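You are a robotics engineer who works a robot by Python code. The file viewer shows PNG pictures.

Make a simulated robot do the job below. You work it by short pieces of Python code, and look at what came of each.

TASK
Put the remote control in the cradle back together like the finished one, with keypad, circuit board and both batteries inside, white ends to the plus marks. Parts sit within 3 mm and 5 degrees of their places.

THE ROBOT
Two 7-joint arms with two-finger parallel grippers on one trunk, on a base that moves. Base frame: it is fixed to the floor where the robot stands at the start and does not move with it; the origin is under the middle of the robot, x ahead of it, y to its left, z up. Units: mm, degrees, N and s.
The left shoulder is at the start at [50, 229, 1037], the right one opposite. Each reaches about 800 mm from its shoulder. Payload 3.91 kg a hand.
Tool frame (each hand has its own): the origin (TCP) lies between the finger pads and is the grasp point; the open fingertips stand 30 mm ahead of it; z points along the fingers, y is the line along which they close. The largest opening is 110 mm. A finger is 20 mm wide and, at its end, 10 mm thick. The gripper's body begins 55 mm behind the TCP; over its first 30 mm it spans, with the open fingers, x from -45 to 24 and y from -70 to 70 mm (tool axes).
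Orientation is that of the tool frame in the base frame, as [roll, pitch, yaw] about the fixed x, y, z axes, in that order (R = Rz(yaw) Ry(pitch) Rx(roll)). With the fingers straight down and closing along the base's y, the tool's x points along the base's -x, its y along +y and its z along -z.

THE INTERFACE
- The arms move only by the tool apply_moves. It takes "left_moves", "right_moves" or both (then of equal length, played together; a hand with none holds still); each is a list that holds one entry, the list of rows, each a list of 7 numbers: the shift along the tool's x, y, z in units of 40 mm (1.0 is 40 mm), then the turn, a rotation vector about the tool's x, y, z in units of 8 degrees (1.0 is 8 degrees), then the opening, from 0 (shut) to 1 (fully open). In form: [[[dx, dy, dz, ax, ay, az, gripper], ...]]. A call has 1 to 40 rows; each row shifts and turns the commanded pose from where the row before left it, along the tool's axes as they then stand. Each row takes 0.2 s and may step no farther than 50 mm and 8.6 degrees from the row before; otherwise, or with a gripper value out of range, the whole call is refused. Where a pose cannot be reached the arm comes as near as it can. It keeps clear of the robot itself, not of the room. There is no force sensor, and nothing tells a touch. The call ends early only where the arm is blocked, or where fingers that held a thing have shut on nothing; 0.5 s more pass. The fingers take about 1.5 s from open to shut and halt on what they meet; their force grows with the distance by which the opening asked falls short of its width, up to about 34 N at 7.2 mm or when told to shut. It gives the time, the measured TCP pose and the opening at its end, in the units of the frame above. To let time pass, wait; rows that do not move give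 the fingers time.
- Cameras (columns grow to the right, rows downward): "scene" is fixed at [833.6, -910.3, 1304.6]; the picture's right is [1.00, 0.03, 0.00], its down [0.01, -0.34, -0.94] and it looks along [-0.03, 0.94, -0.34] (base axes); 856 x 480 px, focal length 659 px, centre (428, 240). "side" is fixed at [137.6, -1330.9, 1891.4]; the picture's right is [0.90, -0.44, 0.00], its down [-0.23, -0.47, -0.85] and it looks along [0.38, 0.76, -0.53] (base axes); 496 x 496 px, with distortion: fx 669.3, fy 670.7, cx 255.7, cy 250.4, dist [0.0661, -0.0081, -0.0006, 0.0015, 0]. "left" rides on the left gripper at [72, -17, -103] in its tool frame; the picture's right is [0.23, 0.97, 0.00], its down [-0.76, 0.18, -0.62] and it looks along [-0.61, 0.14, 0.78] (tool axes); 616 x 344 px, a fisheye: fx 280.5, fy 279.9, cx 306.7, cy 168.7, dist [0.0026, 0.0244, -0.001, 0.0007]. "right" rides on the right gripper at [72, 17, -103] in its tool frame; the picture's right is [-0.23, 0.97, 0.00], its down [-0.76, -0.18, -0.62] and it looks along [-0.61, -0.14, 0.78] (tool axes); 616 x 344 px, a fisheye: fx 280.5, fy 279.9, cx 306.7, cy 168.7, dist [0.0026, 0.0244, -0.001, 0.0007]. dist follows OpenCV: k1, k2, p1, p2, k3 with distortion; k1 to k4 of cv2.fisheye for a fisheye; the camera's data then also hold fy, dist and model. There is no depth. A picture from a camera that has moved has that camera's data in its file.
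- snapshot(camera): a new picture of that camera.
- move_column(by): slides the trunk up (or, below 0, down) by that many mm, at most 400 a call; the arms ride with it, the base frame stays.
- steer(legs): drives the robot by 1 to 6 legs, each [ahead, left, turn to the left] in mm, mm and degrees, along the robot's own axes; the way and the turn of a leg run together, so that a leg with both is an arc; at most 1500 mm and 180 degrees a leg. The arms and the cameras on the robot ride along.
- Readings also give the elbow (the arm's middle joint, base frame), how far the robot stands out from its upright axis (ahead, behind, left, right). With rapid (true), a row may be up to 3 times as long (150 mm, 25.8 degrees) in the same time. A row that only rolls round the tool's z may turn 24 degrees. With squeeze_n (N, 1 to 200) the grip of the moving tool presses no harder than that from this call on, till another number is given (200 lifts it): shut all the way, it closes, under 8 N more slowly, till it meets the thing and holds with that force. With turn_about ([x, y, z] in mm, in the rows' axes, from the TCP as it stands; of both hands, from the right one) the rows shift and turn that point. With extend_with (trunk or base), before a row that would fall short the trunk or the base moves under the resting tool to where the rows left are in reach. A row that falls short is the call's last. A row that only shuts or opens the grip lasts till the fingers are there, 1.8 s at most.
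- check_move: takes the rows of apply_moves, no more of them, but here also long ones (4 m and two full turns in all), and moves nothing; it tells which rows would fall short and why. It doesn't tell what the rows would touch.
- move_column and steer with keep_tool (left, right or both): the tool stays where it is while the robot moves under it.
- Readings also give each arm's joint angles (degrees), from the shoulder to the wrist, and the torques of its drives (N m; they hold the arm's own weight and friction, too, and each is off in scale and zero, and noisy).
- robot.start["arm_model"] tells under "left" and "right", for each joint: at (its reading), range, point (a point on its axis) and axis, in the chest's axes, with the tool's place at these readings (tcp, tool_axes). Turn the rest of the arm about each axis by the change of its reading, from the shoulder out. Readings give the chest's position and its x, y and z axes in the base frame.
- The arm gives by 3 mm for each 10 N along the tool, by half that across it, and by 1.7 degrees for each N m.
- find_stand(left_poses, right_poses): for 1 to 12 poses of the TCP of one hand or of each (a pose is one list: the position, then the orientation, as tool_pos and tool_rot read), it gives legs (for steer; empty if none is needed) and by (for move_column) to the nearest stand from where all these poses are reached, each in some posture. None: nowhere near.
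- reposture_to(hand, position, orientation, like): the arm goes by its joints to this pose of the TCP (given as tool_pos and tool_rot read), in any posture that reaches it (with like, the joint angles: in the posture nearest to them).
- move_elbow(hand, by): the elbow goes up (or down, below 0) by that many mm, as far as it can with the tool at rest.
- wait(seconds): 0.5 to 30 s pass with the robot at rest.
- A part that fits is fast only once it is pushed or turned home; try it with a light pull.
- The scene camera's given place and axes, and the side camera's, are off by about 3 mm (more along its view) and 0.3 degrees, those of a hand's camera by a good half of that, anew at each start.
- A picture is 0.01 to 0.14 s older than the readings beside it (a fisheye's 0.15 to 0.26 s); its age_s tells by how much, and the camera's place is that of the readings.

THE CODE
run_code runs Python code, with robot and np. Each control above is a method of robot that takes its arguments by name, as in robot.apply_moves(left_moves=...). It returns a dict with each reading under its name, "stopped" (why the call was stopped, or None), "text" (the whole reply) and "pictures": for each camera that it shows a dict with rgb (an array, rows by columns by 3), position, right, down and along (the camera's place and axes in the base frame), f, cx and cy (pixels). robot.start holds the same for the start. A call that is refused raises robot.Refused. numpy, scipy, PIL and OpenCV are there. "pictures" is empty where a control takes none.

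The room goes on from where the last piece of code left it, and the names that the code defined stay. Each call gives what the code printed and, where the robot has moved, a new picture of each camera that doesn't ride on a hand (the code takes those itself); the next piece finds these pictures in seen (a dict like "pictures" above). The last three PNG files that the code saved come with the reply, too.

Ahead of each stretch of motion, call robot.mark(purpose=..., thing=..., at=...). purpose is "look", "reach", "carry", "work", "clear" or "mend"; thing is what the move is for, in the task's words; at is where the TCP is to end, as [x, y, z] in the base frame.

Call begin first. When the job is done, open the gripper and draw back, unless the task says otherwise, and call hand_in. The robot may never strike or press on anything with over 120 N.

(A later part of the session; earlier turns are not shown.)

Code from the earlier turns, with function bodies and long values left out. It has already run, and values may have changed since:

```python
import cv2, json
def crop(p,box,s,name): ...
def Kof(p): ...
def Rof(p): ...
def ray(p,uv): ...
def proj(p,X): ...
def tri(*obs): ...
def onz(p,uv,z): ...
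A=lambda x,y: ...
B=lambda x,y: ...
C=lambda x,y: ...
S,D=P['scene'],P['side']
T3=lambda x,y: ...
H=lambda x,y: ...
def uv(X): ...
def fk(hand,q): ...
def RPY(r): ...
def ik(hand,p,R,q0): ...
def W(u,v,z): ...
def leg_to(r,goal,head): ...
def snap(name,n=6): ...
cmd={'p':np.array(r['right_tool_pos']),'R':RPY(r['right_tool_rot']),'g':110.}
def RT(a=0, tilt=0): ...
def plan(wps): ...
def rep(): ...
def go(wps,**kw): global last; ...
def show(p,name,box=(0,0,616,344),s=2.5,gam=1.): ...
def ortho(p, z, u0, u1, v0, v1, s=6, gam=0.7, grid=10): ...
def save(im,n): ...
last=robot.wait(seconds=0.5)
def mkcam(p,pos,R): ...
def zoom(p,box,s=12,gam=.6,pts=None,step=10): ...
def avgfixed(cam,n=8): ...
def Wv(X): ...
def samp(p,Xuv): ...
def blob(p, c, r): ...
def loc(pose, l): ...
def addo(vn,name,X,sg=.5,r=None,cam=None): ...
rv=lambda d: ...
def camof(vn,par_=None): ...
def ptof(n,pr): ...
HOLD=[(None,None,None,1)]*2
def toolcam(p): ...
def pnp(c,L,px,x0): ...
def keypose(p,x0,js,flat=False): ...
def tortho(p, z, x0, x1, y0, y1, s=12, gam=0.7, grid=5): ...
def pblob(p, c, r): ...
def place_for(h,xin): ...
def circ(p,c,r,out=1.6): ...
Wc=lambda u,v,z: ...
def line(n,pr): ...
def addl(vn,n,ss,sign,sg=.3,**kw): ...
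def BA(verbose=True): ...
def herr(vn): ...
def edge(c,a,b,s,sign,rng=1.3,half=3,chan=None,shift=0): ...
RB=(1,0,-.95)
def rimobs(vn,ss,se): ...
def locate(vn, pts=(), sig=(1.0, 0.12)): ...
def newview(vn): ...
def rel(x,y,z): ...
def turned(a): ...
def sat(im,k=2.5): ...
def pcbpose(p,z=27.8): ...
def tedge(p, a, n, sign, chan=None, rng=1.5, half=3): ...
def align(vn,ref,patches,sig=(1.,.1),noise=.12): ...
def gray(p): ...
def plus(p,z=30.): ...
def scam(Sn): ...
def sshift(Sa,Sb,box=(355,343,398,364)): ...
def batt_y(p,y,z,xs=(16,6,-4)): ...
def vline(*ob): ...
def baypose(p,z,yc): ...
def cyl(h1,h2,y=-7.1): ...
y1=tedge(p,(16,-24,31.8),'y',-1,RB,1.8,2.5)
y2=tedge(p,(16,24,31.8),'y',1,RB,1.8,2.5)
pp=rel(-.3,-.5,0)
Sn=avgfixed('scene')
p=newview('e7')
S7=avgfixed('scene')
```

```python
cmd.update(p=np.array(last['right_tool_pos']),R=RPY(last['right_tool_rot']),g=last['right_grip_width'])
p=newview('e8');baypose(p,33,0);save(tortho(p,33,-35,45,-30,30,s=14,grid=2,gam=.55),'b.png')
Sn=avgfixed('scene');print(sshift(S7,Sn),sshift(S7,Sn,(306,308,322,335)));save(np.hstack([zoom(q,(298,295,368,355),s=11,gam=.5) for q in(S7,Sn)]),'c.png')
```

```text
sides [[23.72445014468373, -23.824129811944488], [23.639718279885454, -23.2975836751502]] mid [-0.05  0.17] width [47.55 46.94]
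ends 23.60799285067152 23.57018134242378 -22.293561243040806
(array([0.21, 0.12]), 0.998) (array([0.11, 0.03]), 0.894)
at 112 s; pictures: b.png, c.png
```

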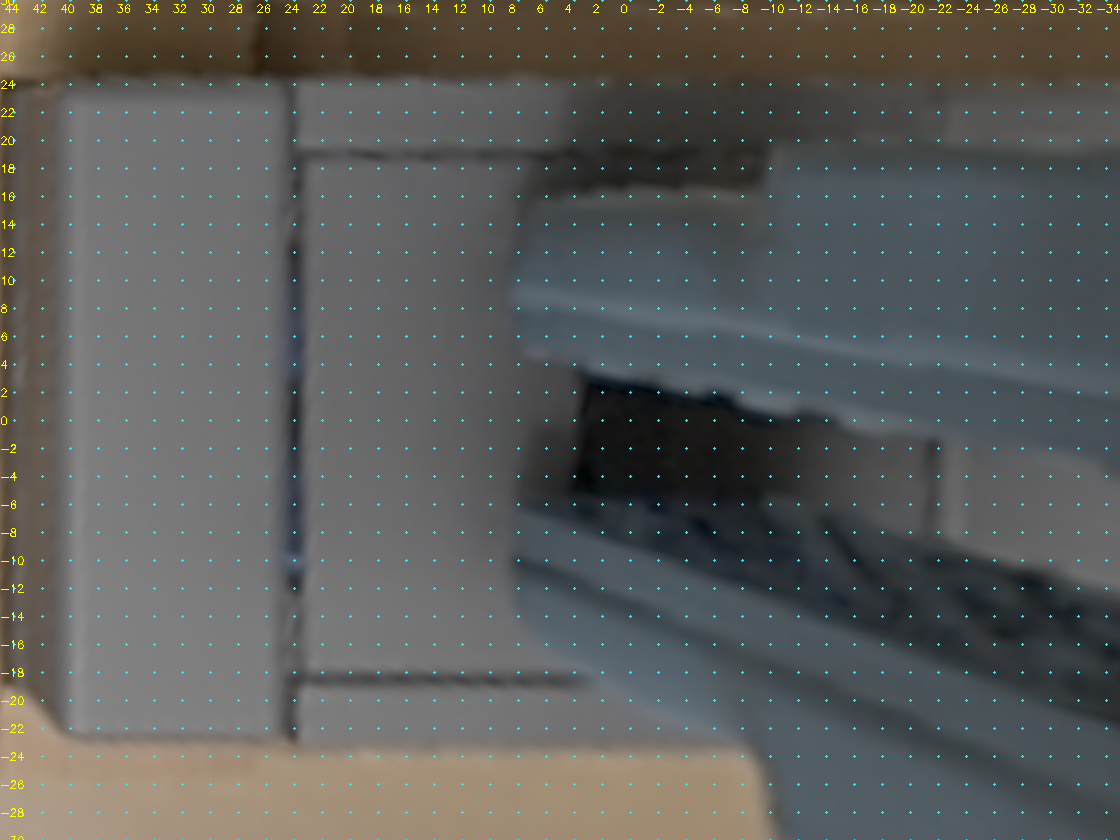

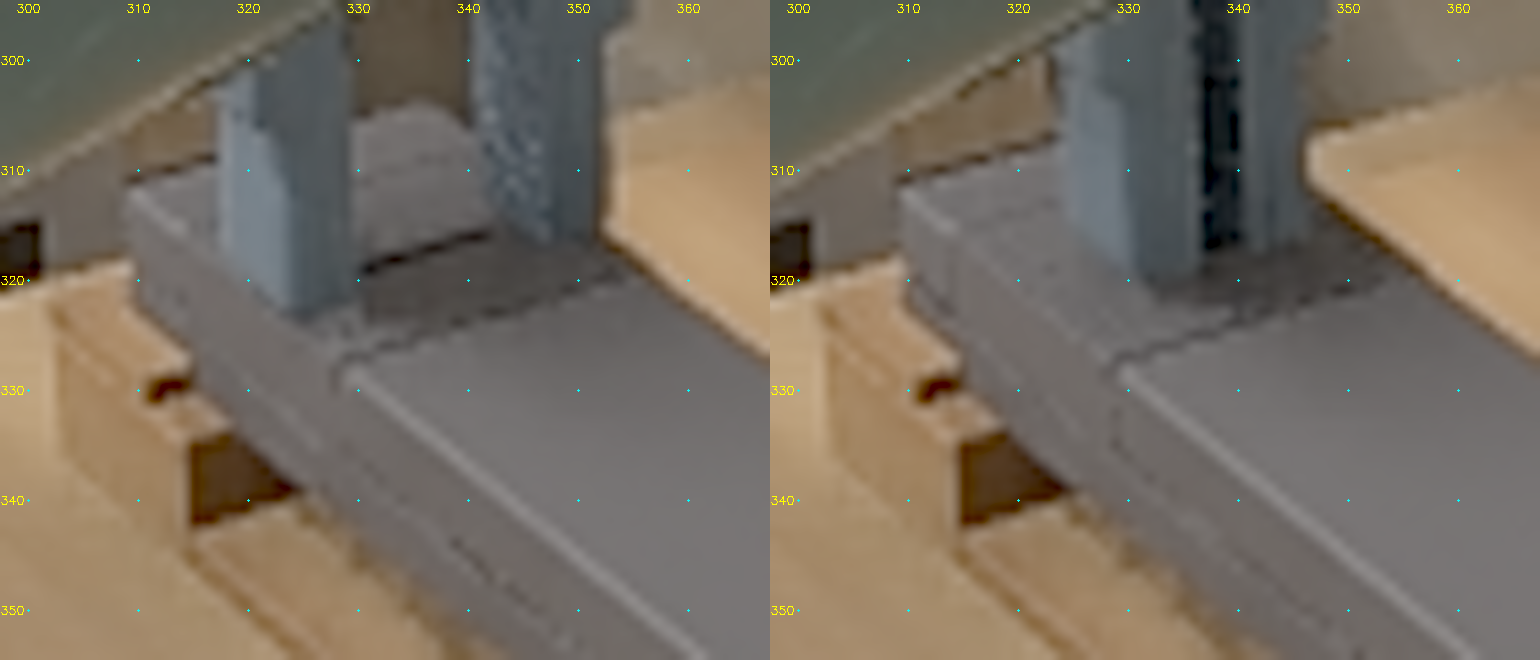

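```python
end=W(110,-125,1000)
robot.mark(purpose='clear',thing='remote control',at=list(end))
go([(cmd['p']+[0,0,10],None,None,10),(end,None,110,14)]+HOLD,squeeze_n=200)
off=np.array([-.5,-.5,0]);p=newview('z1');show(p,'a.png',gam=.6)
Sn=avgfixed('scene');save(zoom(Sn,(295,262,560,402),s=6,gam=.55,step=50),'b.png')
d=np.abs(Sn['img']-S['rgb'].astype(float)).mean(-1)[255:480,265:745];save(cv2.resize(np.clip(d*4,0,255).astype(np.uint8),None,fx=3,fy=3),'c.png')
```

```text
t 114.8 stop None uvz [ 108.99 -125.25 1001.2 ] cmd [ 110. -125. 1000.] rot err uvz [ 0.3 -0.   0.1] w 110.0
  q [122.4, 45.5, -105.3, 98.1, -66.9, 94.9, -8.6] tau [11.31, -2.02, 4.14, -1.78, -0.09, -0.08, 0.09] chest [354.7, -379.1, 1037.0] elbow [  42. -422. 1156.]
at 115 s; pictures: scene, side, a.png, b.png, c.png
```

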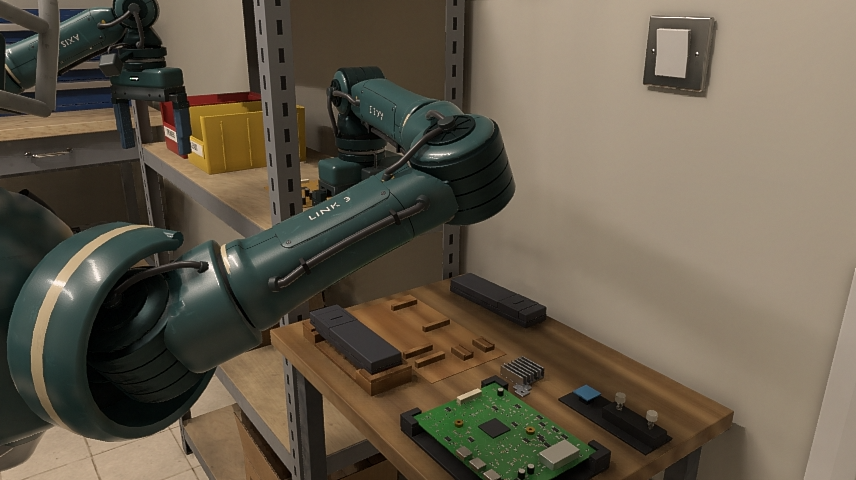

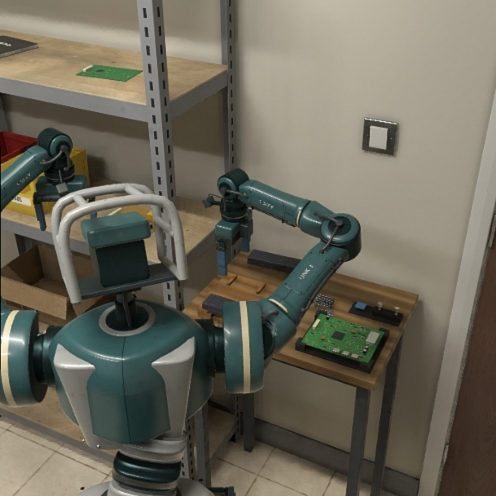

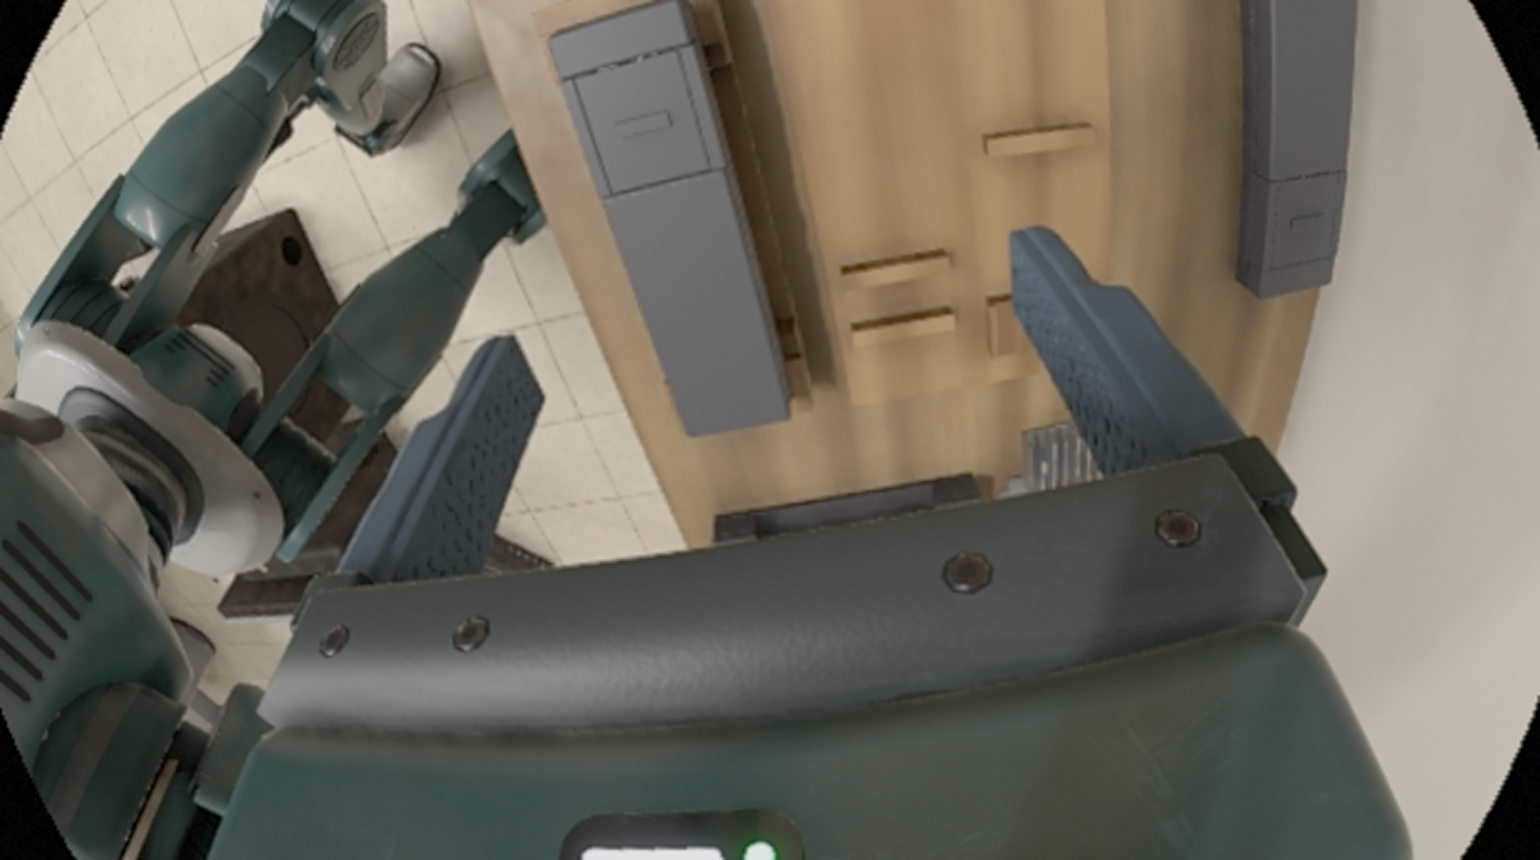

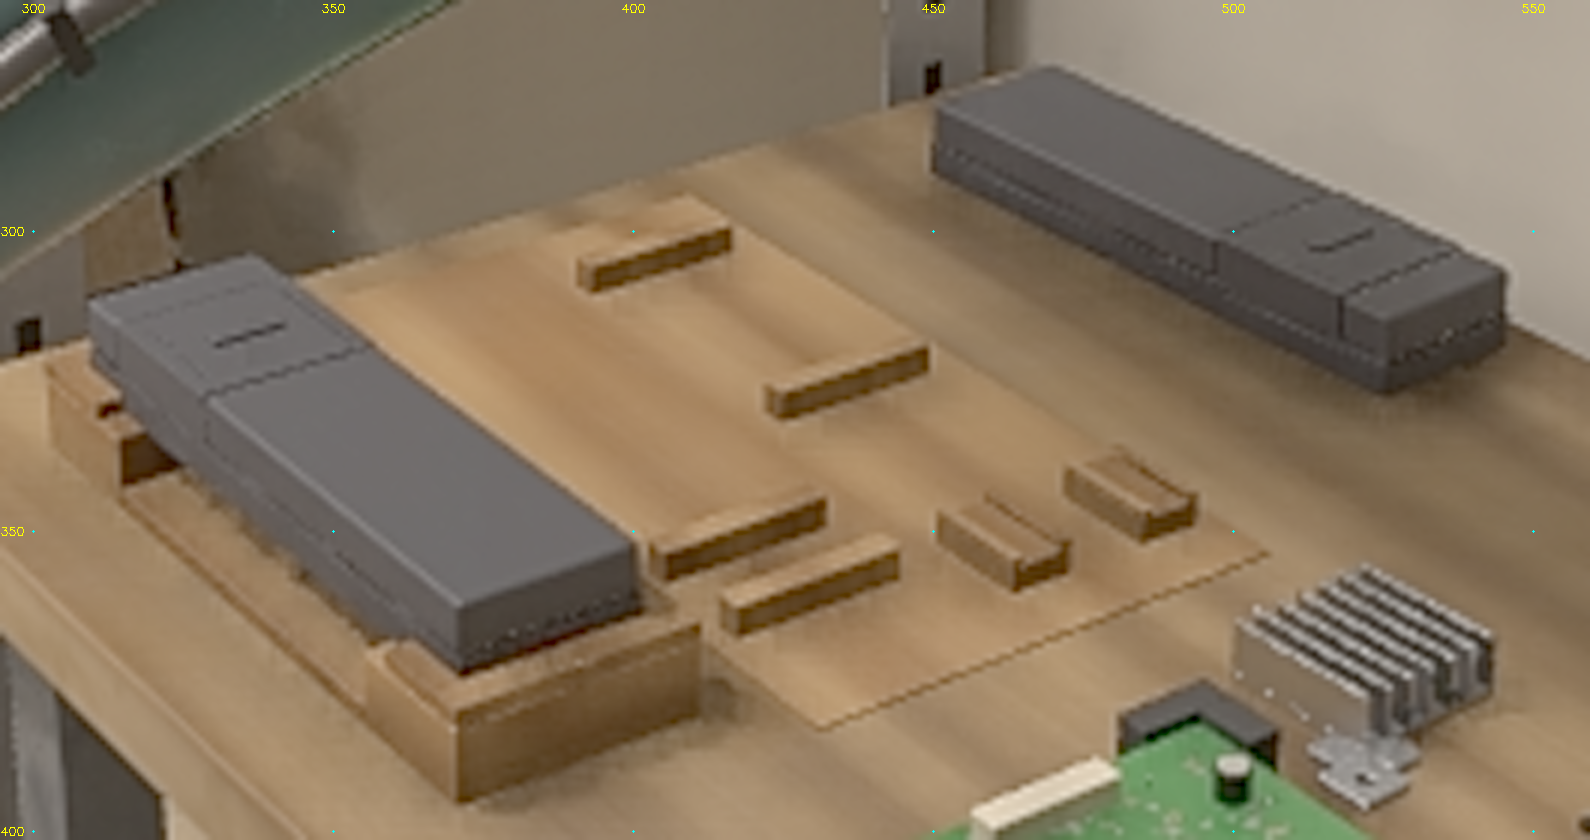

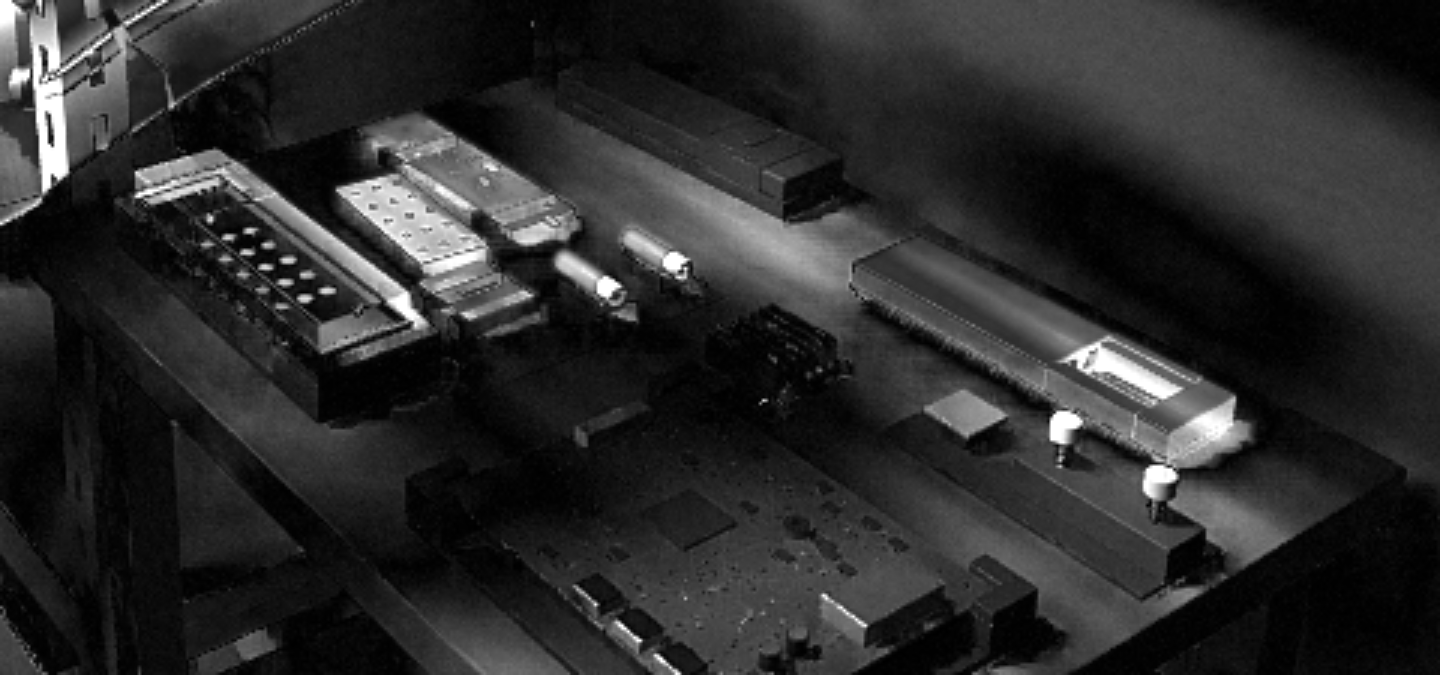

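Request:
hand_in()

```text
Handed in.
```

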